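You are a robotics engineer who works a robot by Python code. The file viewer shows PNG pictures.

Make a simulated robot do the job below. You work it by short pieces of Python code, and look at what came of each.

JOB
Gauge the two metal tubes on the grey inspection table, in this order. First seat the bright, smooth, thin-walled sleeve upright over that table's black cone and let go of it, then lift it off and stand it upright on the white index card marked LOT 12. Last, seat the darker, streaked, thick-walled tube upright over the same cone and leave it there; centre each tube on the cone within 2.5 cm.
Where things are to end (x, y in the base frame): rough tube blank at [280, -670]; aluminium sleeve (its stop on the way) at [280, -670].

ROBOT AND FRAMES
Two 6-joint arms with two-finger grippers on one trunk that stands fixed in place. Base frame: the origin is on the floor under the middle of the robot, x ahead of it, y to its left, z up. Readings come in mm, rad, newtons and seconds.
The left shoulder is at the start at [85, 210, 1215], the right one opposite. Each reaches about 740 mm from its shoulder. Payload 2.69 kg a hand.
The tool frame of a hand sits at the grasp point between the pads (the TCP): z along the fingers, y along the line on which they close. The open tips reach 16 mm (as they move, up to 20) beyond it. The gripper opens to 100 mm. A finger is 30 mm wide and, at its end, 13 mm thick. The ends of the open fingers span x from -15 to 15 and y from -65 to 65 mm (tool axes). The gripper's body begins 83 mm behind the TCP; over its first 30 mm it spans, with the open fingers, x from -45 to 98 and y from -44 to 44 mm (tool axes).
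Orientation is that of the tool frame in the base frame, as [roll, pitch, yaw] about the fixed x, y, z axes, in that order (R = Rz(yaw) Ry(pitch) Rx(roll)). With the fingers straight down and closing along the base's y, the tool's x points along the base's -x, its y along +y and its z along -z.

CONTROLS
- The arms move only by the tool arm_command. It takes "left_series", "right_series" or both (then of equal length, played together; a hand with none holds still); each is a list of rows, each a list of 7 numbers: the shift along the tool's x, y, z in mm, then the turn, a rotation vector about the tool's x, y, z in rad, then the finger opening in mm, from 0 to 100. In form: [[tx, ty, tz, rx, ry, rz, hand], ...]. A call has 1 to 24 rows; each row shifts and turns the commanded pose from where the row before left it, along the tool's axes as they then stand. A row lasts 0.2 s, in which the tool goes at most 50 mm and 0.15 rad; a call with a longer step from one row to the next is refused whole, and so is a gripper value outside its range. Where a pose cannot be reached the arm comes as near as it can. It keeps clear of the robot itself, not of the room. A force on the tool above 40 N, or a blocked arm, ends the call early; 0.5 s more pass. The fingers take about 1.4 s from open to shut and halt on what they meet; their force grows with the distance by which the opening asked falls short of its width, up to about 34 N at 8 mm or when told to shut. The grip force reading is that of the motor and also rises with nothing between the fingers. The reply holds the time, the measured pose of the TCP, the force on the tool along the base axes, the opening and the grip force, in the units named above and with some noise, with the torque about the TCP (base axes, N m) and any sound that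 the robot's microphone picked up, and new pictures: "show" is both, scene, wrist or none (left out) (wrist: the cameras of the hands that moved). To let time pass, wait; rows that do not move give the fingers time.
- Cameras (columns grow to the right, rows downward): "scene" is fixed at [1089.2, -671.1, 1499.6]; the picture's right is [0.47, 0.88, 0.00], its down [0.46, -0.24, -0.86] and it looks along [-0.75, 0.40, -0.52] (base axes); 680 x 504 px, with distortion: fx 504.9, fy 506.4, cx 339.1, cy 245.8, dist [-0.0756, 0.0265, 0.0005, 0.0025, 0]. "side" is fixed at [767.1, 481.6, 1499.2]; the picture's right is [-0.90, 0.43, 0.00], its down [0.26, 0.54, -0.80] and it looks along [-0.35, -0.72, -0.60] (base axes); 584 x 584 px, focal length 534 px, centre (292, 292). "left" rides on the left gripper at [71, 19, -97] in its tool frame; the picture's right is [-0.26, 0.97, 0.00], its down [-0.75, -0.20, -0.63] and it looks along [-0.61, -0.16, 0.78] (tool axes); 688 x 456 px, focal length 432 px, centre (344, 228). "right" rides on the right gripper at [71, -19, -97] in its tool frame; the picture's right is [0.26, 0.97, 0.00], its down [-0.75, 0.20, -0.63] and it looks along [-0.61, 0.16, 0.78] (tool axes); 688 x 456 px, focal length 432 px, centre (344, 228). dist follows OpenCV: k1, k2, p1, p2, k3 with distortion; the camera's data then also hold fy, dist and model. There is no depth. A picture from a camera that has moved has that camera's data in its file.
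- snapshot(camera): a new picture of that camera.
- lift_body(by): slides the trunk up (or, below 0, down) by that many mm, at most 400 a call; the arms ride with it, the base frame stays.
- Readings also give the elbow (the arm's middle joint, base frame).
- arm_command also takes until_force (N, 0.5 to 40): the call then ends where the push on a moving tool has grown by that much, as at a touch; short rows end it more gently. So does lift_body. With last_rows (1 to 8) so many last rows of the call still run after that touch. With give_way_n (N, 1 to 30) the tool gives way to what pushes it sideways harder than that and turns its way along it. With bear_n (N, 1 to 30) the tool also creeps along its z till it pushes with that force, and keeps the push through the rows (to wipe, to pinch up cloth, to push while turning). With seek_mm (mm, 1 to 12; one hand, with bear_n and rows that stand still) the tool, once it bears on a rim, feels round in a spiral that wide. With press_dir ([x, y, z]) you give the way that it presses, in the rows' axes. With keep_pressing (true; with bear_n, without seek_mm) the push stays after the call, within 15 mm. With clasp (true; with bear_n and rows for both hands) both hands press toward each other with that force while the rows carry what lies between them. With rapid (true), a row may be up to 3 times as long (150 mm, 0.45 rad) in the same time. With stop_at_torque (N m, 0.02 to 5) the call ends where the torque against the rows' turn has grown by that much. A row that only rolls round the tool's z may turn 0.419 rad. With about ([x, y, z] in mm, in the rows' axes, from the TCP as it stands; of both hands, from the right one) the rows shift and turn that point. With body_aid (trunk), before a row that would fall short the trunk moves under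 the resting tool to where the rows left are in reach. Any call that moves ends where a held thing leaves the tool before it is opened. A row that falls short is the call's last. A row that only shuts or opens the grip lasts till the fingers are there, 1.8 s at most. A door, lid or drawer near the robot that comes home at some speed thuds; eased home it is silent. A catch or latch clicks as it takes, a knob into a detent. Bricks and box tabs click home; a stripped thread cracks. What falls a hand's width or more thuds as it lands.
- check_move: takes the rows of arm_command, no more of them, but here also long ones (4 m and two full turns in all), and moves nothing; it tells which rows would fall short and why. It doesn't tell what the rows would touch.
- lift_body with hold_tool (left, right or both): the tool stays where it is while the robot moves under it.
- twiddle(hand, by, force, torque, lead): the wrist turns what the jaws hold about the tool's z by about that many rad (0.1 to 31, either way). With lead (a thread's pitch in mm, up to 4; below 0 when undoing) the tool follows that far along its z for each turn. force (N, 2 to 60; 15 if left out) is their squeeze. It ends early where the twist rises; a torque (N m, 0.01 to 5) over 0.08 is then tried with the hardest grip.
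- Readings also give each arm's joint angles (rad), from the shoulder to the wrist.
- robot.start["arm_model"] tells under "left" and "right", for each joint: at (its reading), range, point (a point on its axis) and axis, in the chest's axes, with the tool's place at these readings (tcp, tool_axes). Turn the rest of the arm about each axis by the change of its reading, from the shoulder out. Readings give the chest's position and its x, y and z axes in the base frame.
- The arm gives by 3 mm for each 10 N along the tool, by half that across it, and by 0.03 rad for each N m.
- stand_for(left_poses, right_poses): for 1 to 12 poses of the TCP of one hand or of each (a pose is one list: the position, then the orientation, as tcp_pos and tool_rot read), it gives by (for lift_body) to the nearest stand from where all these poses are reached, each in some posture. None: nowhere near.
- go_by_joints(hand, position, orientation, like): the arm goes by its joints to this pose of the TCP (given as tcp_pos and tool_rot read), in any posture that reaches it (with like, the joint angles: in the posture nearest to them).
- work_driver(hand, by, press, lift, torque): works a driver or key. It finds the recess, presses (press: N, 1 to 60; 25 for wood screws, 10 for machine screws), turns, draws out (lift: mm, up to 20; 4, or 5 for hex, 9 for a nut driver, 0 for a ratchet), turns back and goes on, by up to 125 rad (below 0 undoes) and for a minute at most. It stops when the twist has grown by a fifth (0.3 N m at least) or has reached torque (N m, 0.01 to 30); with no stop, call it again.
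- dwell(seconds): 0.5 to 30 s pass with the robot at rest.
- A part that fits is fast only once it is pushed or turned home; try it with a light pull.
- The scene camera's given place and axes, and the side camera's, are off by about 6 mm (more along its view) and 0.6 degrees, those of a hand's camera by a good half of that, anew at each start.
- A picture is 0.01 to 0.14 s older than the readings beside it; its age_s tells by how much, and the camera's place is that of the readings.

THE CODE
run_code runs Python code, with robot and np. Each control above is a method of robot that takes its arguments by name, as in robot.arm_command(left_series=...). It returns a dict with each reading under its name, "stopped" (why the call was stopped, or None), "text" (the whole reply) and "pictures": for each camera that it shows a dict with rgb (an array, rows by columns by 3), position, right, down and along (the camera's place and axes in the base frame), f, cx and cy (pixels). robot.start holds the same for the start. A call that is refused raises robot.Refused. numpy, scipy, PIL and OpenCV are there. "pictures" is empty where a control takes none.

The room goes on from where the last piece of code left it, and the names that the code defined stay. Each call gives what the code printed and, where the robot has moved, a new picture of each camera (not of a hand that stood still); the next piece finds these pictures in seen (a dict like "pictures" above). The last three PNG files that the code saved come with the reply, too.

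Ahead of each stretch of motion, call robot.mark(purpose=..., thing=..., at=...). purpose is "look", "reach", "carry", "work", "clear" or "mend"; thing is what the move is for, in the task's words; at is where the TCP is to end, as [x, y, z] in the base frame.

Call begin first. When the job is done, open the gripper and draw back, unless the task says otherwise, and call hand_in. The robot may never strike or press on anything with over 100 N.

Request:
begin()

```text
The code runs in /workdir/runs/start0.
time: 0.0
left_tcp_pos: [562.8, 212.2, 916.5]
left_tool_rot: [-3.141, 0.001, 3.14]
left_ft_force: [0.3, -0.2, -0.5]
left_ft_torque: [0.0, 0.03, 0.01]
left_gripper_width: 100.2
left_finger_force: 0.0
left_joint angles: [0.916, 0.112, 0.0, 1.091, 0.197, -1.963, 0.227]
left_elbow: [326.5, 204.1, 1051.7]
right_tcp_pos: [177.7, -268.8, 1197.7]
right_tool_rot: [3.14, 0.0, 3.141]
right_ft_force: [-0.2, 0.2, -0.1]
right_ft_torque: [-0.01, 0.01, 0.03]
right_gripper_width: 99.9
right_finger_force: 0.1
right_joint angles: [0.841, 1.848, 0.0, 2.372, -0.738, 1.868, -2.063]
right_elbow: [108.4, -481.1, 1314.7]
trunk travel left (down, up): [-765.0, 175.0]
chest position: [0.9, -0.3, 1207.4]
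chest axes: [[1.0, 0.0, -0.0001], [0.0, 1.0, 0.0001], [0.0001, -0.0001, 1.0]]
at 0 s; pictures: scene, right, left, side
```

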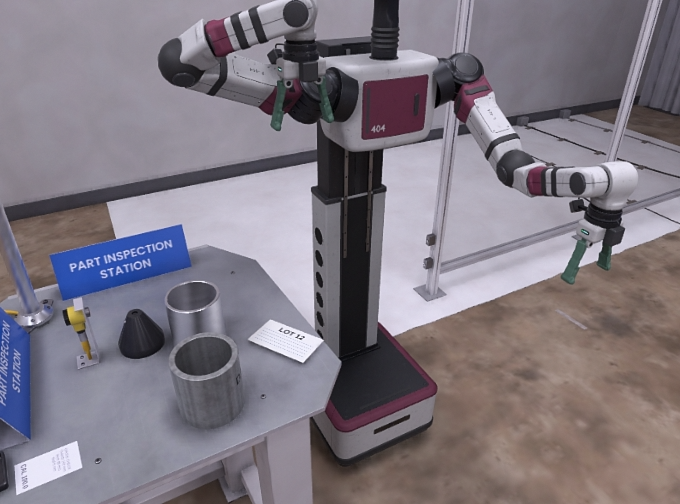

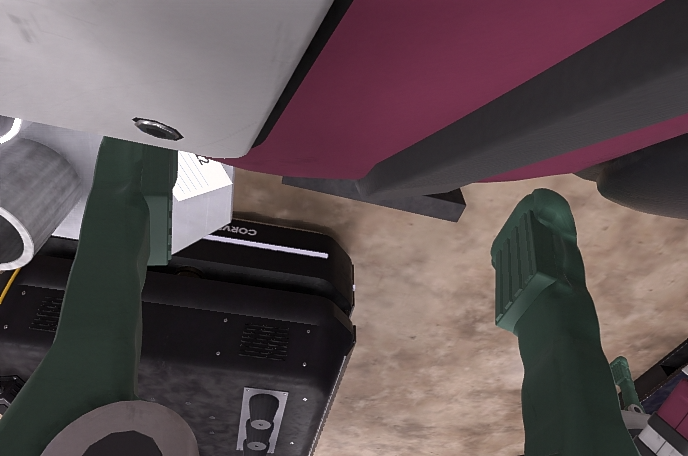

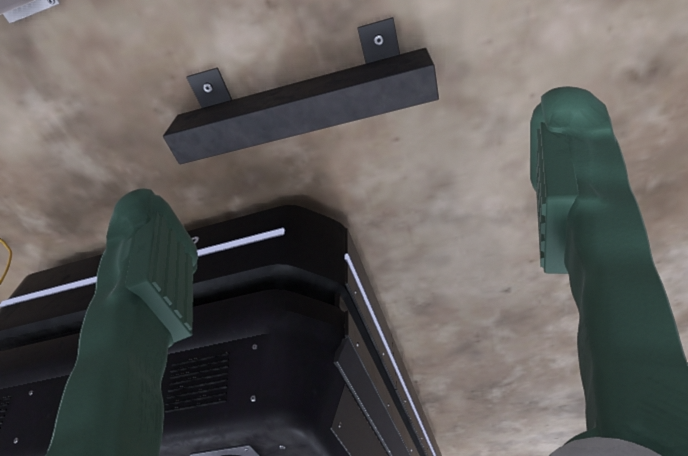

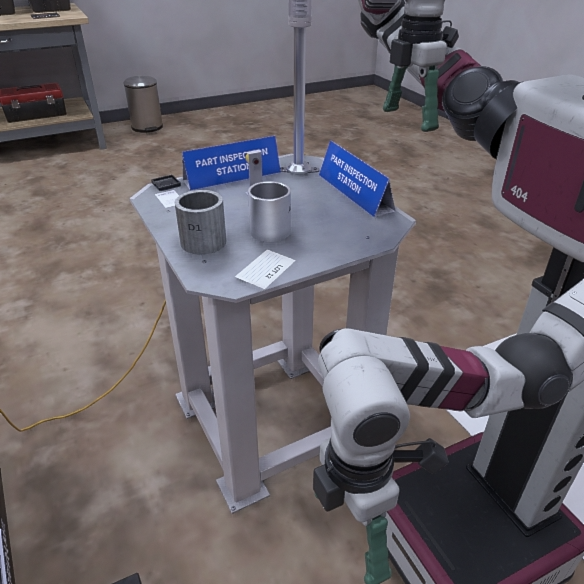

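```python
from PIL import Image
import cv2
S=robot.start
print(S.keys())
for k,p in S['pictures'].items():
    print(k,{a:b for a,b in p.items() if a!='rgb'})
    Image.fromarray(p['rgb']).save(f'start_{k}.png')
print(S['arm_model'])
def crop(p,box,s,name):
    im=Image.fromarray(p['rgb']).crop(box)
    im=im.resize((im.width*s,im.height*s),Image.BICUBIC); im.save(name)
crop(S['pictures']['scene'],(40,260,340,450),4,'c1.png')
crop(S['pictures']['side'],(150,130,350,310),6,'c2.png')
```

```text
dict_keys(['stopped', 'text', 'time', 'left_tcp_pos', 'left_tool_rot', 'left_ft_force', 'left_ft_torque', 'left_gripper_width', 'left_finger_force', 'left_joint angles', 'left_elbow', 'right_tcp_pos', 'right_tool_rot', 'right_ft_force', 'right_ft_torque', 'right_gripper_width', 'right_finger_force', 'right_joint angles', 'right_elbow', 'trunk travel left (down, up)', 'chest position', 'chest axes', 'pictures', 'arm_model'])
scene {'position': array([1089.2, -671.1, 1499.6]), 'right': array([0.4719, 0.8816, 0.    ]), 'down': array([ 0.4557, -0.2439, -0.856 ]), 'along': array([-0.7547,  0.404 , -0.5169]), 'f': 504.9, 'cx': 339.1, 'cy': 245.8, 'fy': 506.4, 'dist': array([-0.0756,  0.0265,  0.0005,  0.0025,  0.    ]), 'model': 'radial', 'age_s': 0.028}
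right {'position': array([ 107.2, -287.5, 1295.3]), 'right': array([-0.2579,  0.9662,  0.0015]), 'down': array([0.7509, 0.1995, 0.6297]), 'along': array([ 0.6081,  0.1636, -0.7769]), 'f': 431.7, 'cx': 344.0, 'cy': 228.0, 'age_s': 0.026}
left {'position': array([ 490.9,  231.1, 1014.2]), 'right': array([2.582e-01, 9.661e-01, 4.000e-04]), 'down': array([ 0.7496, -0.2006,  0.6307]), 'along': array([ 0.6094, -0.1625, -0.776 ]), 'f': 431.7, 'cx': 344.0, 'cy': 228.0, 'age_s': 0.019}
side {'position': array([ 767.1,  481.6, 1499.2]), 'right': array([-0.9006,  0.4346,  0.    ]), 'down': array([ 0.2591,  0.5369, -0.8029]), 'along': array([-0.3489, -0.7231, -0.5961]), 'f': 534.0, 'cx': 292.0, 'cy': 292.0, 'age_s': 0.017}
{'left': {'at': [0.91647, 0.11118, 0.0, 1.09135, 0.19652, -1.96437, 0.22724], 'range': [[-1.15192, 2.96706], [-0.40143, 2.56563], [0.0, 0.0], [0.03491, 2.51327], [-2.86234, 2.86234], [-2.00713, 2.00713], [-3.00197, 3.00197]], 'point': [[69.8, 148.1, 0.1], [84.9, 210.2, 7.1], [152.2, 209.9, -46.9], [325.9, 203.0, -152.2], [404.9, 190.1, -148.2], [561.7, 212.1, -86.8], [561.7, 212.1, -141.8]], 'axis': [[0.0, -0.9554, -0.2954], [0.6086, -0.2344, 0.7581], [0.0, 0.0, 0.0], [-0.1489, -0.9721, -0.1811], [-0.8995, 0.2092, -0.3836], [-0.2262, -0.9741, -0.0007], [-0.0004, -0.0006, 1.0]], 'slides': [False, False, False, False, False, False, False], 'tcp': [561.8, 212.2, -291.8], 'tool_axes': [[-1.0, 0.0009, -0.0004], [0.0009, 1.0, 0.0006], [0.0004, 0.0006, -1.0]]}, 'right': {'at': [0.84177, 1.849, 0.0, 2.37278, -0.7374, 1.86698, -2.06315], 'range': [[-1.15192, 2.96706], [-0.40143, 2.56563], [0.0, 0.0], [0.03491, 2.51327], [-2.86234, 2.86234], [-2.00713, 2.00713], [-3.00197, 3.00197]], 'point': [[69.8, -147.9, 0.1], [84.0, -210.3, 6.1], [85.4, -293.0, 30.5], [107.0, -480.2, 106.8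], [154.5, -430.7, 148.4], [176.6, -268.9, 195.2], [176.6, -268.9, 140.2]], 'axis': [[0.0, -0.9553, 0.2956], [-0.666, -0.2205, -0.7126], [0.0, 0.0, 0.0], [-0.7458, 0.1761, 0.6425], [0.4514, 0.8428, 0.293], [-0.8814, 0.4723, -0.0005], [0.001, 0.0008, -1.0]], 'slides': [False, False, False, False, False, False, False], 'tcp': [176.8, -268.8, -9.8], 'tool_axes': [[-1.0, -0.0004, -0.001], [-0.0004, 1.0, 0.0008], [0.001, 0.0008, -1.0]]}}
at 0 s; pictures: start_side.png, c1.png, c2.png
```

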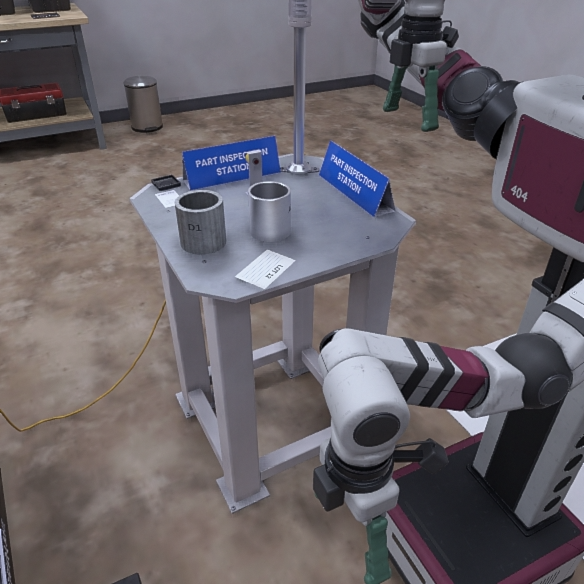

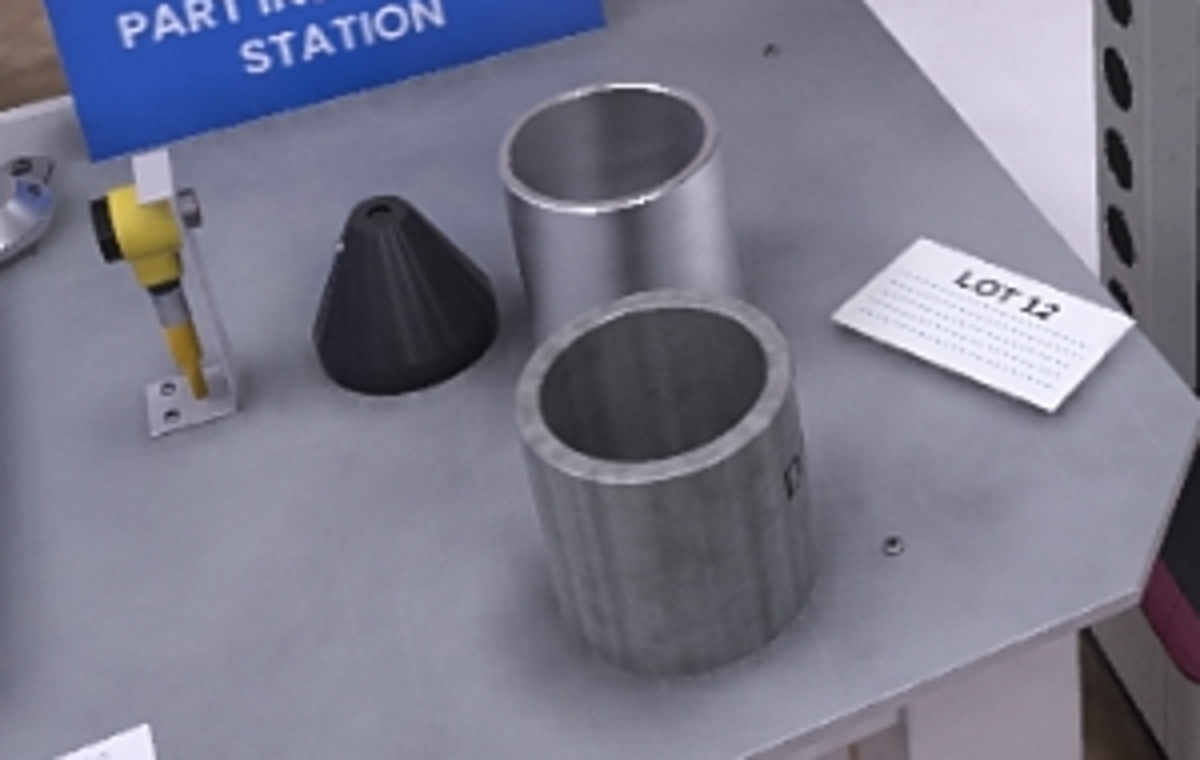

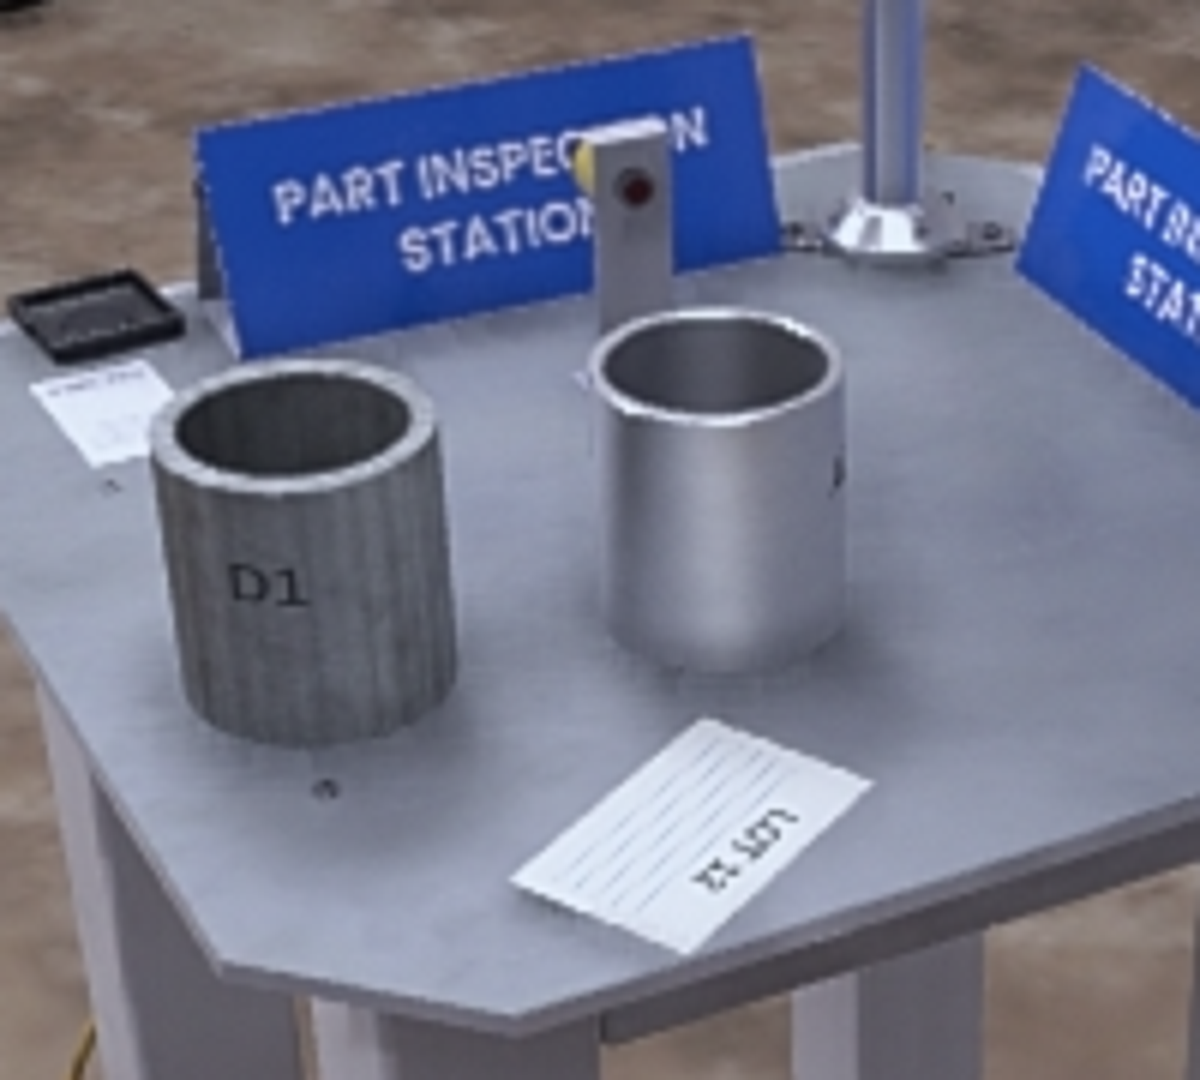

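```python
from scipy.optimize import least_squares
from scipy.spatial.transform import Rotation as Rot
def Kd(p):
    K=np.array([[p['f'],0,p['cx']],[0,p.get('fy',p['f']),p['cy']],[0,0,1.]])
    return K,np.array(p.get('dist',np.zeros(5)),float)
def camR(p): return np.array([p['right'],p['down'],p['along']],float)
def ray(p,uv):
    K,d=Kd(p)
    n=cv2.undistortPoints(np.array([[uv]],float),K,d)[0,0]
    v=camR(p).T@np.array([n[0],n[1],1]); return v/np.linalg.norm(v)
def proj(p,X):
    K,d=Kd(p)
    X=np.atleast_2d(np.array(X,float))
    c=(X-p['position'])@camR(p).T
    return cv2.projectPoints(c,np.zeros(3),np.zeros(3),K,d)[0][:,0]
def tri(obs):
    A=np.zeros((3,3));b=np.zeros(3)
    for p,uv in obs:
        v=ray(p,uv);M=np.eye(3)-np.outer(v,v);A+=M;b+=M@p['position']
    X=np.linalg.solve(A,b)
    return X,[np.linalg.norm(np.cross(X-p['position'],ray(p,uv))) for p,uv in obs]
def onz(p,uv,z):
    v=ray(p,uv);return p['position']+v*(z-p['position'][2])/v[2]
sc=S['pictures']['scene'];sd=S['pictures']['side']
a=lambda u,v:(40+u/4,260+v/4)
b=lambda u,v:(150+u/6,130+v/6)
pts={'cardTL':(a(921,237),b(875,783)),'cardTR':(a(1136,322),b(686,955)),'cardBR':(a(1053,411),b(510,880)),'cardBL':(a(832,318),b(705,717)),
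'screw':(a(893,545),b(326,789)),'screw2':(a(771,50),(367.5,237.5)),'sleeve':(a(609,149),b(716,367)),'rough':(a(654,386),b(294,425)),'corner':(a(1140,592),b(222,964))}
for k,(u,v) in pts.items():
    X,e=tri([(sc,u),(sd,v)]);print(k,X.round(1),np.round(e,1))
```

```text
cardTL [ 322.4 -418.   844. ] [1.8 1.8]
cardTR [ 428.9 -349.7  843.1] [1.5 1.5]
cardBR [ 469.7 -412.1  848. ] [1.7 1.7]
cardBL [ 364.5 -480.2  849.1] [1.5 1.5]
screw [ 507.6 -503.9  843.9] [2.5 2.5]
screw2 [ 124.5 -433.1  844.4] [1.8 1.8]
sleeve [ 321.4 -561.8  950. ] [1.1 1.1]
rough [ 483.1 -584.9  950.7] [1.5 1.5]
corner [ 573.6 -420.8  838.5] [1.7 1.7]
at 0 s; pictures: none, as the robot has not moved
```

```python
crop(sc,(110,270,250,440),7,'c1.png')
crop(sd,(170,175,300,260),9,'c2.png')
crop(S['pictures']['right'],(0,100,250,290),4,'c3.png')
```

```text
at 0 s; pictures: c1.png, c2.png, c3.png
```

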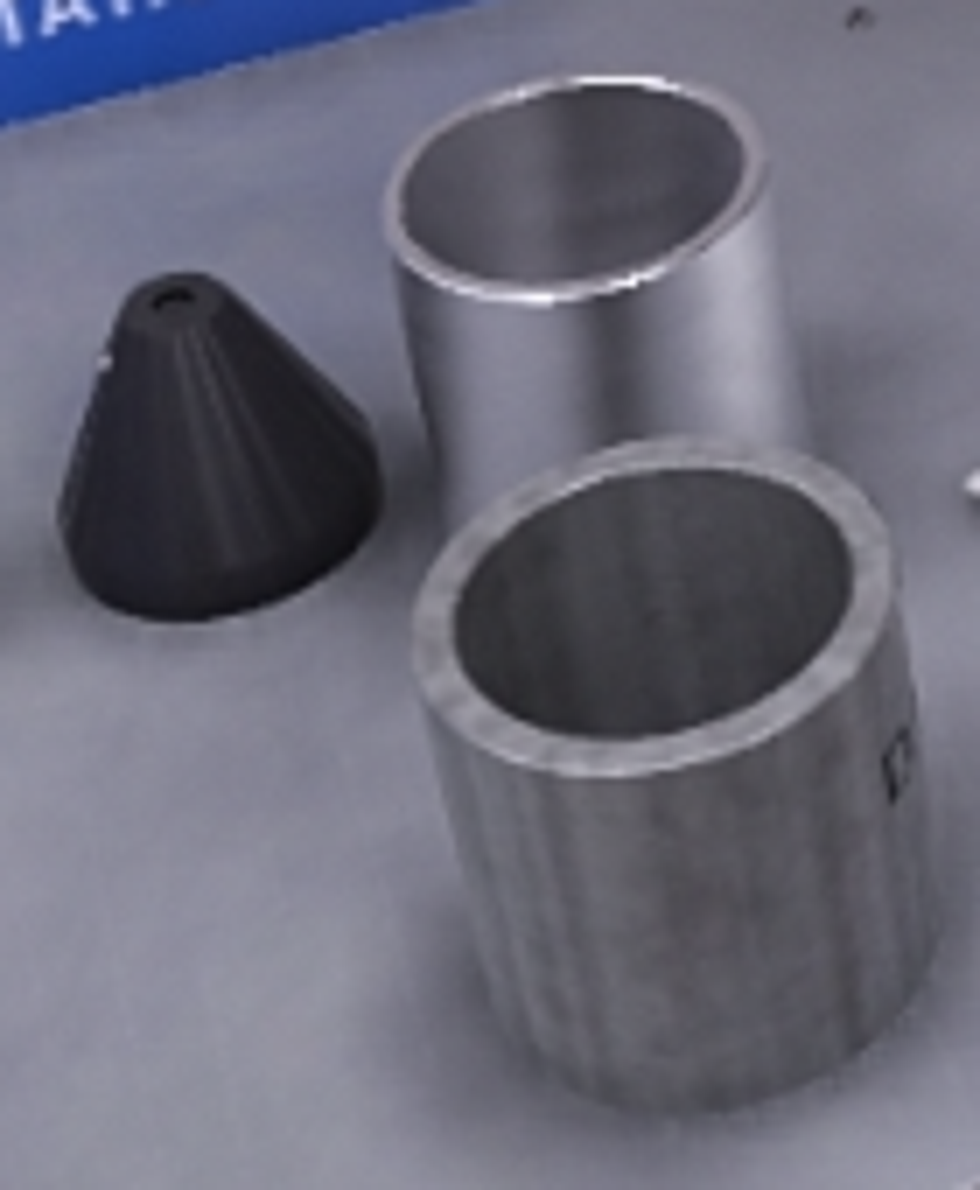

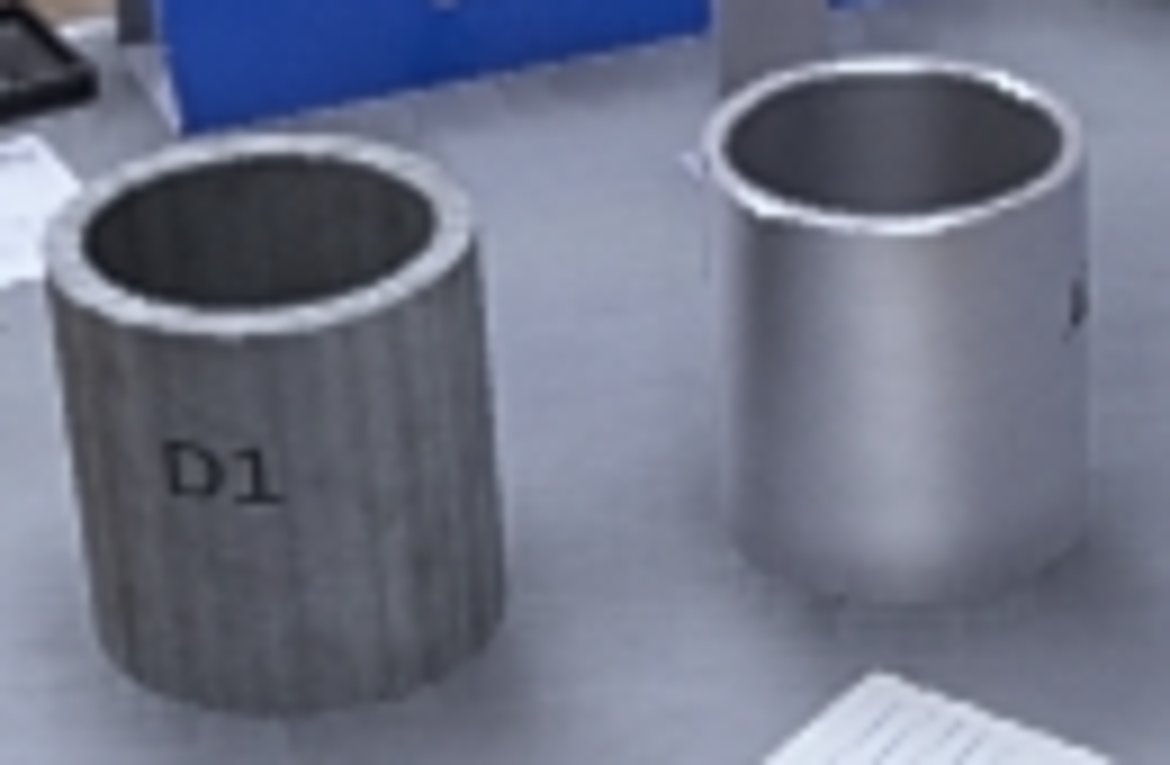

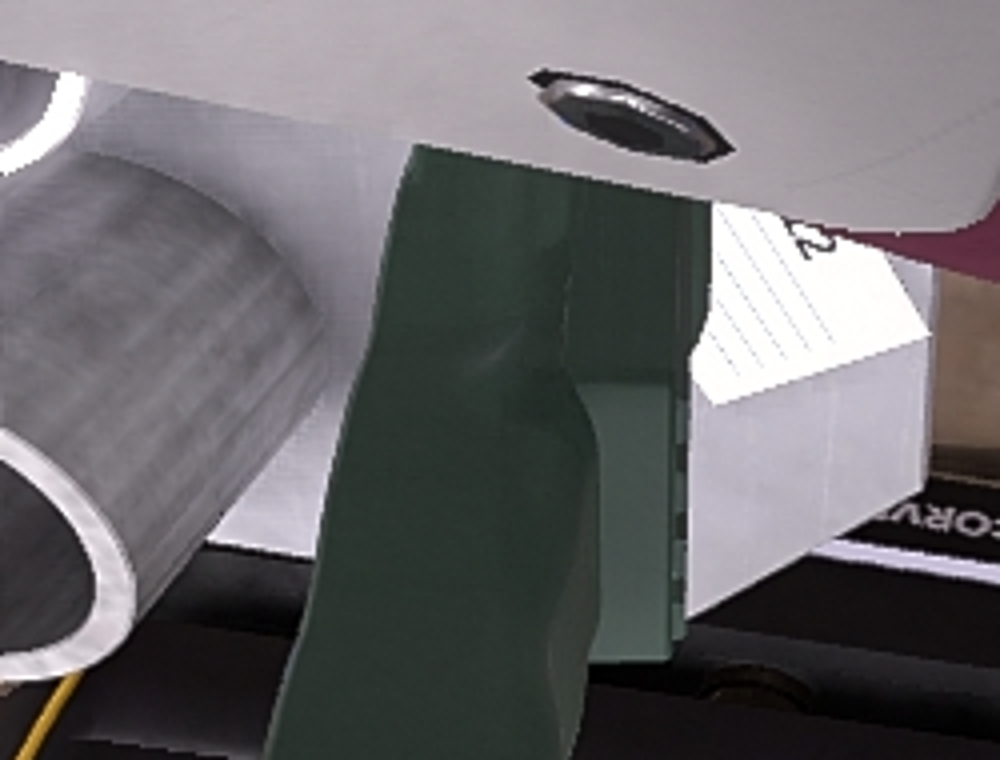

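```python
a=lambda u,v:(110+u/7,270+v/7)
b=lambda u,v:(170+u/9,175+v/9)
def circ(p,uvs,z):
    P=np.array([onz(p,uv,z)[:2] for uv in uvs])
    r=least_squares(lambda x:np.linalg.norm(P-x[:2],axis=1)-x[2],[*P.mean(0),40])
    return r.x.round(1),np.abs(r.fun).max().round(1)
A=lambda L:[a(*x) for x in L];B=lambda L:[b(*x) for x in L]
print('sl out sc',circ(sc,A([(382,210),(440,124),(610,72),(740,105),(766,160),(700,255),(540,305),(420,275)]),950))
print('sl in sc',circ(sc,A([(401,205),(610,89),(747,160),(545,287),(450,130),(690,240)]),950))
print('sl out sd',circ(sd,B([(703,145),(895,56),(1084,140),(895,232),(770,215),(1030,205)]),950))
print('sl in sd',circ(sd,B([(722,145),(895,70),(1063,140),(895,215)]),950))
print('ro out sc',circ(sc,A([(414,645),(500,508),(690,437),(850,485),(895,570),(800,715),(610,778),(470,738)]),950))
print('ro in sc',circ(sc,A([(453,635),(690,467),(853,570),(620,738),(520,520),(790,680)]),950))
print('ro out sd',circ(sd,B([(46,250),(270,133),(473,215),(250,335),(110,315),(420,285)]),950))
print('ro in sd',circ(sd,B([(82,245),(270,153),(437,215),(250,307)]),950))
for z in (840,845,850):
    print(z,'ro bot sc',circ(sc,A([(520,1040),(600,1098),(700,1110),(820,1070),(900,1005),(938,920)]),z))
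    print('ro bot sd',circ(sd,B([(98,650),(170,698),(290,712),(420,688),(500,625)]),z))
    print('sl bot sd',circ(sd,B([(735,550),(800,595),(900,610),(1020,585),(1085,525)]),z))
    print('cone bot',circ(sc,A([(62,545),(100,600),(190,622),(290,597),(360,545),(385,490)]),z))
for z in (890,900,905,910,915,920): print(z,onz(sc,a(173,298),z).round(1), circ(sc,A([(122,308),(178,271),(224,295),(168,330)]),z))
# sensor
a4=lambda u,v:(40+u/4,260+v/4);b6=lambda u,v:(150+u/6,130+v/6)
print('sensor lens',tri([(sc,a4(195,207)),(sd,b6(636,188))]))
print('sensor top',tri([(sc,a4(152,175)),(sd,b6(625,130))]))
rt=S['pictures']['right']
print(onz(rt,(930/4,100+335/4),845),onz(rt,(716/4,100+406/4),845))
```

```text
sl out sc (array([ 315.9, -560.9,   49.7]), np.float64(0.9))
sl in sc (array([ 315.8, -561.8,   43.8]), np.float64(1.7))
sl out sd (array([ 322. , -562. ,   50.2]), np.float64(1.3))
sl in sd (array([ 322. , -562.7,   43. ]), np.float64(0.9))
ro out sc (array([ 478.1, -583.8,   53.1]), np.float64(1.3))
ro in sc (array([ 477.1, -584.2,   43.8]), np.float64(0.7))
ro out sd (array([ 484.5, -585.5,   53.6]), np.float64(1.7))
ro in sd (array([ 483.8, -586.3,   42.9]), np.float64(1.0))
840 ro bot sc (array([ 475.6, -584.3,   52.4]), np.float64(0.5))
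ro bot sd (array([ 483.3, -589.3,   55.2]), np.float64(0.9))
sl bot sd (array([ 322.2, -560.7,   48.8]), np.float64(0.6))
cone bot (array([ 266.6, -664.2,   43.5]), np.float64(1.0))
845 ro bot sc (array([ 480.2, -585. ,   52. ]), np.float64(0.5))
ro bot sd (array([ 485.4, -581.2,   54.8]), np.float64(0.9))
sl bot sd (array([ 325.6, -552.8,   48.4]), np.float64(0.6))
cone bot (array([ 272.8, -664.3,   43.1]), np.float64(1.0))
850 ro bot sc (array([ 484.9, -585.6,   51.6]), np.float64(0.5))
ro bot sd (array([ 487.6, -573.1,   54.3]), np.float64(0.9))
sl bot sd (array([ 329. , -544.9,   48. ]), np.float64(0.6))
cone bot (array([ 279.1, -664.3,   42.8]), np.float64(1.0))
890 [ 232.  -662.8  890. ] (array([ 233. , -662.9,   13.6]), np.float64(0.3))
900 [ 246.  -662.9  900. ] (array([ 247. , -663. ,   13.3]), np.float64(0.3))
905 [ 253.1 -663.   905. ] (array([ 254.1, -663.1,   13.2]), np.float64(0.3))
910 [ 260.1 -663.1  910. ] (array([ 261.1, -663.2,   13.1]), np.float64(0.3))
915 [ 267.1 -663.2  915. ] (array([ 268.1, -663.2,   13. ]), np.float64(0.3))
920 [ 274.2 -663.2  920. ] (array([ 275.1, -663.3,   12.9]), np.float64(0.3))
sensor lens (array([ 281.37188145, -736.26215538,  950.78680732]), [np.float64(2.562231798595365), np.float64(2.562231798595269)])
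sensor top (array([ 280.40788018, -748.68743639,  972.11637147]), [np.float64(2.544156773610837), np.float64(2.5441567736109367)])
[ 426.93488121 -344.41403861  845.        ] [ 471.67507783 -407.74745806  845.        ]
at 0 s; pictures: none, as the robot has not moved
```

```python
M=S['arm_model']['right']
chest=np.array(S['chest position'])
def fk(q):
    T=np.eye(4);pts=[]
    for i in range(7):
        ax=np.array(M['axis'][i]);p=np.array(M['point'][i])
        pts.append((T@np.r_[p,1])[:3]+chest)
        if np.linalg.norm(ax)<.5: continue
        R=Rot.from_rotvec(ax/np.linalg.norm(ax)*(q[i]-M['at'][i])).as_matrix()
        J=np.eye(4);J[:3,:3]=R;J[:3,3]=p-R@p;T=T@J
    return (T@np.r_[M['tcp'],1])[:3]+chest,T[:3,:3]@np.array(M['tool_axes']).T,np.array(pts)
def Rd(yaw): return Rot.from_euler('xyz',[np.pi,0,yaw]).as_matrix()
def ik(p,R,q0):
    idx=[0,1,3,4,5,6]
    def f(x):
        q=np.zeros(7);q[idx]=x;P,RR,_=fk(q)
        return np.r_[P-p,200*Rot.from_matrix(RR@R.T).as_rotvec()]
    r=least_squares(f,np.array(q0)[idx]);q=np.zeros(7);q[idx]=r.x
    return q,np.abs(r.fun).max()
def follow(wps):
    q=np.array(M['at']);p0=np.array(S['right_tcp_pos']);y0=np.pi
    for p,y in wps:
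        p=np.array(p,float);mx=0
        for t in np.linspace(0,1,8)[1:]:
            q,e=ik(p0+(p-p0)*t,Rd(y0+(y-y0)*t),q);mx=max(mx,abs(q[5]))
        print(p,round(y,2),q.round(2),round(e,2),'elbow',fk(q)[2][3].round(),round(mx,2));p0,y0=p,y
h=np.pi/2
follow([((274,-562,1030),h),((274,-562,930),h),((231,-665,1030),h),((231,-665,930),h),((350,-415,1030),h),((350,-415,930),h),((434,-585,930),h)])
print('pole',tri([(sc,(33,315)),(sd,(298,168))]))
print('sign',tri([(sc,(182,224)),(sd,(389.5,178))]),tri([(sc,(50,254)),(sd,(331,140.5))]),onz(sc,(191,266),845),onz(sc,(63,300),845))
```

```text
[ 274. -562. 1030.] 1.57 [-0.45  1.87  0.    1.19 -1.11  1.37 -2.08] 14.68 elbow [  87. -490. 1283.] 2.1
[ 274. -562.  930.] 1.57 [-1.14  2.1   0.    1.37 -0.53  0.68 -2.35] 0.0 elbow [ 125. -476. 1303.] 1.3
[ 231. -665. 1030.] 1.57 [-0.73  1.86  0.    0.79 -0.84  1.32 -2.57] 1.15 elbow [  76. -492. 1277.] 1.32
[ 231. -665.  930.] 1.57 [-0.24  1.49  0.    0.75 -1.45  1.36 -2.49] 0.0 elbow [  67. -500. 1181.] 1.37
[ 350. -415. 1030.] 1.57 [-0.61  2.31  0.    1.71 -0.84  0.89 -1.65] 0.0 elbow [ 153. -435. 1368.] 1.28
[ 350. -415.  930.] 1.57 [-1.09  2.53  0.    1.72 -0.43  0.43 -1.97] 0.0 elbow [ 222. -410. 1339.] 0.82
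[ 434. -585.  930.] 1.57 [-1.96  2.69  0.    0.31  0.52  1.2  -2.55] 5.19 elbow [ 237. -424. 1191.] 1.2
pole (array([ 101.06066231, -853.23059934,  855.03692007]), [np.float64(5.003135227721508), np.float64(5.003135227721548)])
sign (array([  21.89449218, -511.76978279,  943.77674832]), [np.float64(0.92486644436028), np.float64(0.9248664443601191)]) (array([  27.60675209, -794.11011951,  945.67369766]), [np.float64(3.590925432146059), np.float64(3.590925432145789)]) [  48.9819199  -512.77906275  845.        ] [  49.73407663 -797.28032732  845.        ]
at 0 s; pictures: none, as the robot has not moved
```

```python
rng=np.array(M['range']);rs=np.random.RandomState(0)
def sv(q):
    idx=[0,1,3,4,5,6];P,R,_=fk(q);J=[]
    for i in idx:
        d=q.copy();d[i]+=1e-4;P2,R2,_=fk(d)
        J.append(np.r_[(P2-P),200*Rot.from_matrix(R2@R.T).as_rotvec()]/1e-4)
    return np.linalg.svd(np.array(J))[1][-1]
def allik(p,R,n=14):
    out=[]
    for k in range(n):
        q,e=ik(np.array(p,float),R,rs.uniform(rng[:,0],rng[:,1]))
        q=(q+np.pi)%(2*np.pi)-np.pi
        if e<.5 and np.all(q>=rng[:,0]-1e-6) and np.all(q<=rng[:,1]+1e-6) and not any(np.abs(q-o).max()<.05 for o in out): out.append(q)
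    return out
for dz in (0,100,170):
    print('dz',dz)
    for p in [(274,-562,1030),(274,-562,930),(231,-665,1030),(231,-665,930),(350,-415,930),(434,-585,930)]:
        print(p,[(q.round(2).tolist(),round(sv(q))) for q in allik(np.array(p)-[0,0,dz],Rd(h))])
print(sv(np.array(M['at'])),[q.round(2) for q in allik(S['right_tcp_pos'],Rd(np.pi))])
print(robot.stand_for(right_poses=[[*p,np.pi,0,h] for p in [(274,-562,1030),(274,-562,930),(231,-665,1030),(231,-665,930),(350,-415,930),(434,-585,930)]]))
```

```text
dz 0
(274, -562, 1030) []
(274, -562, 930) [([-0.61, 1.82, 0.0, 1.81, 1.72, -0.94, 1.65], 15), ([-1.02, 2.29, 0.0, 1.7, 2.39, -0.52, 1.28], 6), ([-0.4, 1.6, 0.0, 1.31, -1.41, 1.21, -1.98], 35)]
(231, -665, 1030) []
(231, -665, 930) [([-0.4, 1.6, 0.0, 1.31, 1.72, -1.22, 1.17], 33), ([-0.24, 1.49, 0.0, 0.75, -1.45, 1.36, -2.49], 36)]
(350, -415, 930) [([0.13, 1.2, 0.0, 1.68, -1.93, 1.73, -1.43], 69), ([0.07, 1.06, 0.0, 2.15, 1.17, -1.9, 2.12], 53)]
(434, -585, 930) [([0.66, 0.97, 0.0, 0.88, 0.79, -1.76, 1.2], 33), ([0.75, 1.11, 0.0, 0.39, -2.35, 1.57, -2.34], 27)]
dz 100
(274, -562, 1030) [([-1.02, 2.29, 0.0, 1.7, 2.39, -0.52, 1.28], 6), ([-0.61, 1.82, 0.0, 1.81, 1.72, -0.94, 1.65], 15), ([-1.14, 2.1, 0.0, 1.37, -0.53, 0.68, -2.35], 29), ([-0.4, 1.6, 0.0, 1.31, -1.41, 1.21, -1.98], 35)]
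(274, -562, 930) [([-0.19, 1.23, 0.0, 1.14, -1.8, 1.27, -2.06], 68), ([-0.25, 1.17, 0.0, 1.64, 1.16, -1.36, 1.56], 67)]
(231, -665, 1030) [([-0.4, 1.6, 0.0, 1.31, 1.72, -1.22, 1.17], 33), ([-0.24, 1.49, 0.0, 0.75, -1.45, 1.36, -2.49], 36)]
(231, -665, 930) [([0.0, 1.23, 0.0, 0.47, -1.73, 1.27, -2.64], 34), ([-0.12, 1.21, 0.0, 1.08, 1.3, -1.3, 1.06], 42)]
(350, -415, 930) [([0.06, 0.95, 0.0, 1.53, -2.19, 1.61, -1.59], 92), ([0.03, 0.69, 0.0, 1.91, 0.73, -1.86, 1.81], 73)]
(434, -585, 930) []
dz 170
(274, -562, 1030) [([-0.31, 1.31, 0.0, 1.72, 1.28, -1.31, 1.62], 57), ([-0.23, 1.33, 0.0, 1.2, -1.71, 1.28, -2.02], 63)]
(274, -562, 930) [([-0.07, 1.04, 0.0, 0.91, -1.96, 1.2, -2.2], 64), ([-0.13, 0.93, 0.0, 1.39, 0.95, -1.35, 1.39], 73)]
(231, -665, 1030) [([-0.08, 1.3, 0.0, 0.59, -1.66, 1.3, -2.57], 39), ([-0.2, 1.31, 0.0, 1.18, 1.41, -1.3, 1.12], 43)]
(231, -665, 930) [([0.21, 1.0, 0.0, 0.52, 1.09, -1.2, 0.73], 8)]
(350, -415, 930) [([0.04, 0.53, 0.0, 1.67, 0.54, -1.69, 1.63], 94)]
(434, -585, 930) []
16.639032525139168 [array([ 0.83,  1.86,  0.  ,  2.37, -0.74,  1.86, -2.07])]
{'stopped': None, 'text': 'by: None', 'by': None, 'pictures': {}}
at 0 s; pictures: scene, side
```

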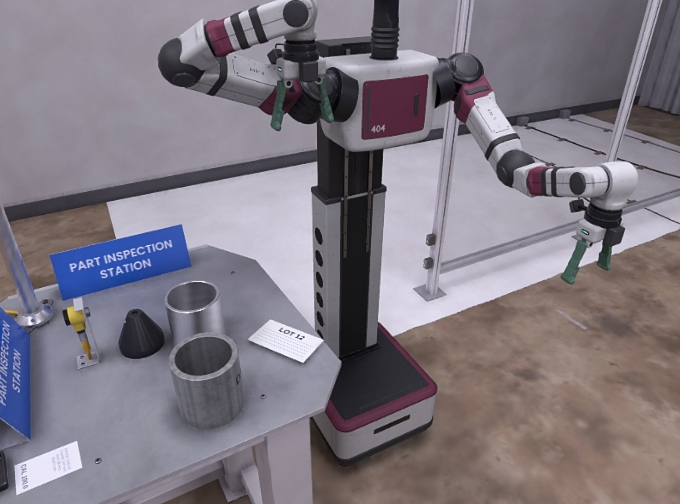

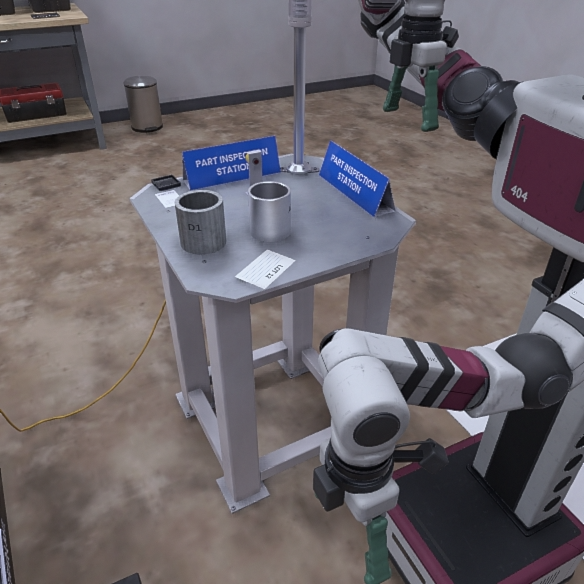

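```python
def det(q):
    idx=[0,1,3,4,5,6];P,R,_=fk(q);J=[]
    for i in idx:
        d=q.copy();d[i]+=1e-4;P2,R2,_=fk(d)
        J.append(np.r_[(P2-P),200*Rot.from_matrix(R2@R.T).as_rotvec()]/1e-4)
    return np.linalg.det(np.array(J)/100)
qA=np.array([0.0,1.2,0,1.0,-1.8,1.3,-2.0]);qB=np.array([-.2,1.1,0,1.4,1.1,-1.4,1.4])
print(det(np.array(M['at'])),det(qA),det(qB))
SL=np.array([320,-562.]);RO=np.array([482,-585.]);CO=np.array([277,-665.]);CA=np.array([396,-414.])
def grip(c,phi,z,r=46): return np.r_[c+r*np.array([np.cos(phi),np.sin(phi)]),z]
# tool y direction for yaw: (sin yaw,-cos yaw); outward = +tool y -> yaw=phi+pi/2
for dz in (40,70,100,130):
  for deg in (60,90,120,140):
    phi=np.radians(deg);s=''
    for nm,c in (('SL',SL),('CO',CO),('CA',CA),('RO',RO)):
        for z in (930,1025):
            q,e=ik(grip(c,phi,z-dz),Rd(phi+h),qA)
            ok=e<.5 and np.all(q>=rng[:,0]-1e-6) and np.all(q<=rng[:,1]+1e-6)
            s+=f' {nm}{z}:'+(f'{sv(q):3.0f}' if ok else ' --')
    print(dz,deg,s)
```

```text
-14.399845382925843 139.6707825463719 -119.64502421703585
40 60  SL930: 69 SL1025: 48 CO930: -- CO1025: -- CA930: 93 CA1025: -- RO930: -- RO1025: --
40 90  SL930: -- SL1025: -- CO930: -- CO1025: -- CA930: -- CA1025: -- RO930: -- RO1025: --
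40 120  SL930: -- SL1025: -- CO930: -- CO1025: -- CA930: -- CA1025: -- RO930: -- RO1025: --
40 140  SL930: -- SL1025: -- CO930: -- CO1025: -- CA930: -- CA1025: -- RO930: -- RO1025: --
70 60  SL930: 73 SL1025: 55 CO930: -- CO1025: -- CA930: 96 CA1025: 85 RO930: -- RO1025: --
70 90  SL930: -- SL1025: -- CO930: -- CO1025: -- CA930: -- CA1025: 81 RO930: -- RO1025: --
70 120  SL930: -- SL1025: -- CO930: -- CO1025: -- CA930: -- CA1025: -- RO930: -- RO1025: --
70 140  SL930: -- SL1025: -- CO930: -- CO1025: -- CA930: -- CA1025: -- RO930: -- RO1025: --
100 60  SL930: 74 SL1025: 62 CO930: -- CO1025: -- CA930: 97 CA1025: 88 RO930: -- RO1025: --
100 90  SL930: -- SL1025: -- CO930: -- CO1025: -- CA930: -- CA1025: 85 RO930: -- RO1025: --
100 120  SL930: -- SL1025: -- CO930: -- CO1025: -- CA930: -- CA1025: -- RO930: -- RO1025: --
100 140  SL930: -- SL1025: -- CO930: -- CO1025: -- CA930: -- CA1025: -- RO930: -- RO1025: --
130 60  SL930: -- SL1025: 68 CO930: -- CO1025: -- CA930: 93 CA1025: 92 RO930: -- RO1025: --
130 90  SL930: -- SL1025: -- CO930: -- CO1025: -- CA930: -- CA1025: -- RO930: -- RO1025: --
130 120  SL930: -- SL1025: -- CO930: -- CO1025: -- CA930: -- CA1025: -- RO930: -- RO1025: --
130 140  SL930: -- SL1025: -- CO930: -- CO1025: -- CA930: -- CA1025: -- RO930: -- RO1025: --
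at 0 s; pictures: none, as the robot has not moved
```

```python
for name,q0,off in (('A',np.array([0.0,1.2,0,1.0,-1.8,1.3,-1.2]),-h),('B',np.array([-.2,1.1,0,1.4,1.1,-1.4,-.6]),h)):
 for dz in (0,40,70,100,130):
  for deg in (90,120,140):
    phi=np.radians(deg);s=''
    for nm,c in (('SL',SL),('CO',CO),('CA',CA),('RO',RO)):
        for z in (930,1025):
            q,e=ik(grip(c,phi,z-dz),Rd(phi+off),q0)
            ok=e<.5 and np.all(q>=rng[:,0]-1e-6) and np.all(q<=rng[:,1]+1e-6)
            s+=f' {nm}{z}:'+(f'{sv(q):3.0f}' if ok else ' --')
    print(name,dz,deg,s)
```

```text
A 0 90  SL930: 54 SL1025:  2 CO930: 44 CO1025:  0 CA930: 84 CA1025: -- RO930: 23 RO1025: 33
A 0 120  SL930: 43 SL1025: -- CO930: 39 CO1025: -- CA930: 79 CA1025: -- RO930: 40 RO1025: 44
A 0 140  SL930: 37 SL1025: -- CO930: 37 CO1025: -- CA930: 74 CA1025: 59 RO930: 41 RO1025: 44
A 40 90  SL930: 65 SL1025: 33 CO930: 51 CO1025: 27 CA930: 90 CA1025: -- RO930: -- RO1025: 32
A 40 120  SL930: 60 SL1025: -- CO930: 49 CO1025:  6 CA930: 86 CA1025: 70 RO930: 31 RO1025: 44
A 40 140  SL930: 56 SL1025: -- CO930: 47 CO1025:  0 CA930: 82 CA1025: 65 RO930: 33 RO1025: 45
A 70 90  SL930: 72 SL1025: 45 CO930: 53 CO1025: 37 CA930: 95 CA1025: 81 RO930: -- RO1025: 28
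A 70 120  SL930: 69 SL1025: 29 CO930: 52 CO1025: 29 CA930: 91 CA1025: 75 RO930: 17 RO1025: 42
A 70 140  SL930: 66 SL1025: 15 CO930: 50 CO1025: 27 CA930: 88 CA1025: 70 RO930: 21 RO1025: 43
A 100 90  SL930: 76 SL1025: 55 CO930: 52 CO1025: 45 CA930:100 CA1025: 85 RO930: -- RO1025: 21
A 100 120  SL930: 75 SL1025: 46 CO930: 52 CO1025: 40 CA930: 97 CA1025: 79 RO930: -- RO1025: 39
A 100 140  SL930: 73 SL1025: 40 CO930: 49 CO1025: 38 CA930: 94 CA1025: 75 RO930: -- RO1025: 40
A 130 90  SL930: 76 SL1025: 64 CO930: 47 CO1025: 50 CA930:100 CA1025: 90 RO930: -- RO1025:  0
A 130 120  SL930: 76 SL1025: 58 CO930: 48 CO1025: 48 CA930:101 CA1025: 85 RO930: -- RO1025: 33
A 130 140  SL930: 75 SL1025: 54 CO930: 45 CO1025: 46 CA930: 99 CA1025: 81 RO930: -- RO1025: 35
B 0 90  SL930: 42 SL1025: -- CO930: 37 CO1025: -- CA930: -- CA1025: -- RO930: 31 RO1025: 33
B 0 120  SL930: 28 SL1025: -- CO930: 29 CO1025: -- CA930: -- CA1025: -- RO930: 42 RO1025: --
B 0 140  SL930:  8 SL1025: -- CO930: 28 CO1025: -- CA930: -- CA1025: 45 RO930: 43 RO1025: --
B 40 90  SL930: 56 SL1025:  9 CO930: 48 CO1025:  8 CA930: -- CA1025: -- RO930: 20 RO1025: 35
B 40 120  SL930: 49 SL1025: -- CO930: 45 CO1025: -- CA930: -- CA1025: -- RO930: 37 RO1025: 43
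B 40 140  SL930: 45 SL1025: -- CO930: 43 CO1025: -- CA930: -- CA1025: -- RO930: 39 RO1025: 43
B 70 90  SL930: 66 SL1025: 13 CO930: 53 CO1025: 27 CA930: -- CA1025: -- RO930: -- RO1025: 33
B 70 120  SL930: 61 SL1025: -- CO930: 52 CO1025: 14 CA930: -- CA1025: -- RO930: 29 RO1025: 43
B 70 140  SL930: 58 SL1025: -- CO930: 50 CO1025: 12 CA930: -- CA1025: -- RO930: 32 RO1025: 44
B 100 90  SL930: 75 SL1025: 44 CO930: 55 CO1025: 39 CA930: 78 CA1025: -- RO930: -- RO1025: 30
B 100 120  SL930: 71 SL1025: 31 CO930: 55 CO1025: 32 CA930: 72 CA1025: -- RO930: 10 RO1025: 42
B 100 140  SL930: 69 SL1025:  7 CO930: 53 CO1025: 30 CA930: 71 CA1025: -- RO930: 17 RO1025: 43
B 130 90  SL930: 81 SL1025: 55 CO930: 53 CO1025: 47 CA930: 87 CA1025: -- RO930: -- RO1025: 22
B 130 120  SL930: 80 SL1025: 47 CO930: 54 CO1025: 43 CA930: 82 CA1025: -- RO930: -- RO1025: 38
B 130 140  SL930: 78 SL1025: 42 CO930: 51 CO1025: 41 CA930: 80 CA1025: -- RO930: -- RO1025: 40
at 0 s; pictures: none, as the robot has not moved
```

```python
qA=np.array([0.0,1.2,0,1.0,-1.8,1.3,-1.2])
for p,y in [((325,-450,1070),0.2),((330,-480,1050),0.),((335,-490,1045),0.),((320,-516,1020),0.),((320,-516,990),0.)]:
    q,e=ik(np.array(p)-[0,0,65],Rd(y),qA);print(p,q.round(2),round(e,2),round(sv(q)),round(det(q)))
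q1,e=ik(np.array((335,-490,1045))-[0,0,65],Rd(0),qA)
for t in np.linspace(0,1,9):
    q=np.array(M['at'])*(1-t)+q1*t;P,R,pts=fk(q);print((P+[0,0,65]).round(),R[:,2].round(2),(pts[3]+[0,0,65]).round())
```

```text
(325, -450, 1070) [-0.59  2.12  0.    1.67 -1.02  0.95 -0.29] 0.0 31 -40
(330, -480, 1050) [-0.04  1.55  0.    1.54 -1.59  1.53 -0.04] 0.0 40 68
(335, -490, 1045) [-0.    1.5   0.    1.49 -1.64  1.56 -0.08] 0.0 45 80
(320, -516, 1020) [-0.11  1.51  0.    1.41 -1.61  1.46 -0.19] 0.0 45 81
(320, -516, 990) [-0.09  1.41  0.    1.39 -1.71  1.46 -0.21] 0.0 55 102
[ 178. -269. 1263.] [ 0.  0. -1.] [ 108. -480. 1379.]
[ 217. -270. 1259.] [ 0.03  0.08 -1.  ] [ 116. -484. 1367.]
[ 255. -279. 1250.] [ 0.05  0.15 -0.99] [ 122. -487. 1352.]
[ 292. -297. 1233.] [ 0.08  0.18 -0.98] [ 126. -490. 1336.]
[ 323. -323. 1208.] [ 0.1   0.19 -0.98] [ 126. -493. 1320.]
[ 346. -356. 1176.] [ 0.11  0.17 -0.98] [ 124. -496. 1303.]
[ 358. -397. 1136.] [ 0.1   0.13 -0.99] [ 118. -498. 1286.]
[ 355. -442. 1092.] [ 0.06  0.07 -1.  ] [ 110. -499. 1269.]
[ 335. -490. 1045.] [-0.  0. -1.] [  98. -500. 1253.]
at 0 s; pictures: none, as the robot has not moved
```

```python
def show(r):
    global last
    last=r
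    for k in ('stopped','time','right_tcp_pos','right_tool_rot','right_ft_force','right_ft_torque','right_gripper_width','right_finger_force','right_joint angles','chest position'):
        print(k,r.get(k))
robot.mark(purpose='reach',thing='bright thin-walled sleeve',at=[320,-516,932])
r=robot.lift_body(by=65);show(r)
r=robot.go_by_joints(hand='right',position=[335,-490,1045],orientation=[np.pi,0,0],like=q1.tolist());show(r)
print(r['text'])
```

```text
stopped None
time 1.4
right_tcp_pos [177.1, -269.2, 1263.0]
right_tool_rot [3.14, 0.0, 3.141]
right_ft_force [0.1, 0.6, 0.2]
right_ft_torque [-0.02, -0.01, -0.02]
right_gripper_width 99.9
right_finger_force 0.0
right_joint angles [0.838, 1.85, 0.0, 2.374, -0.74, 1.864, -2.065]
chest position [1.2, 0.1, 1273.9]
stopped None
time 3.9
right_tcp_pos [336.0, -489.2, 1045.6]
right_tool_rot [-3.142, 0.001, 0.0]
right_ft_force [0.6, 1.0, -0.5]
right_ft_torque [0.04, 0.02, 0.03]
right_gripper_width 99.9
right_finger_force 0.1
right_joint angles [0.009, 1.497, 0.0, 1.48, -1.644, 1.574, -0.084]
chest position [0.6, -0.9, 1272.3]
time: 3.9
left_tcp_pos: [562.0, 211.9, 981.0]
left_tool_rot: [-3.141, 0.001, -3.141]
left_ft_force: [-0.1, 0.6, 0.2]
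left_ft_torque: [0.02, -0.02, 0.01]
left_gripper_width: 100.2
left_finger_force: 0.1
left_joint angles: [0.916, 0.112, 0.0, 1.093, 0.197, -1.967, 0.229]
left_elbow: [326.3, 203.9, 1120.1]
right_tcp_pos: [336.0, -489.2, 1045.6]
right_tool_rot: [-3.142, 0.001, 0.0]
right_ft_force: [0.6, 1.0, -0.5]
right_ft_torque: [0.04, 0.02, 0.03]
right_gripper_width: 99.9
right_finger_force: 0.1
right_joint angles: [0.009, 1.497, 0.0, 1.48, -1.644, 1.574, -0.084]
right_elbow: [99.5, -499.3, 1253.0]
trunk travel left (down, up): [-830.0, 110.0]
chest position: [0.6, -0.9, 1272.3]
chest axes: [[1.0, -0.0002, -0.0001], [0.0002, 1.0, 0.0001], [0.0001, -0.0001, 1.0]]
at 4 s; pictures: scene, right, left, side
```

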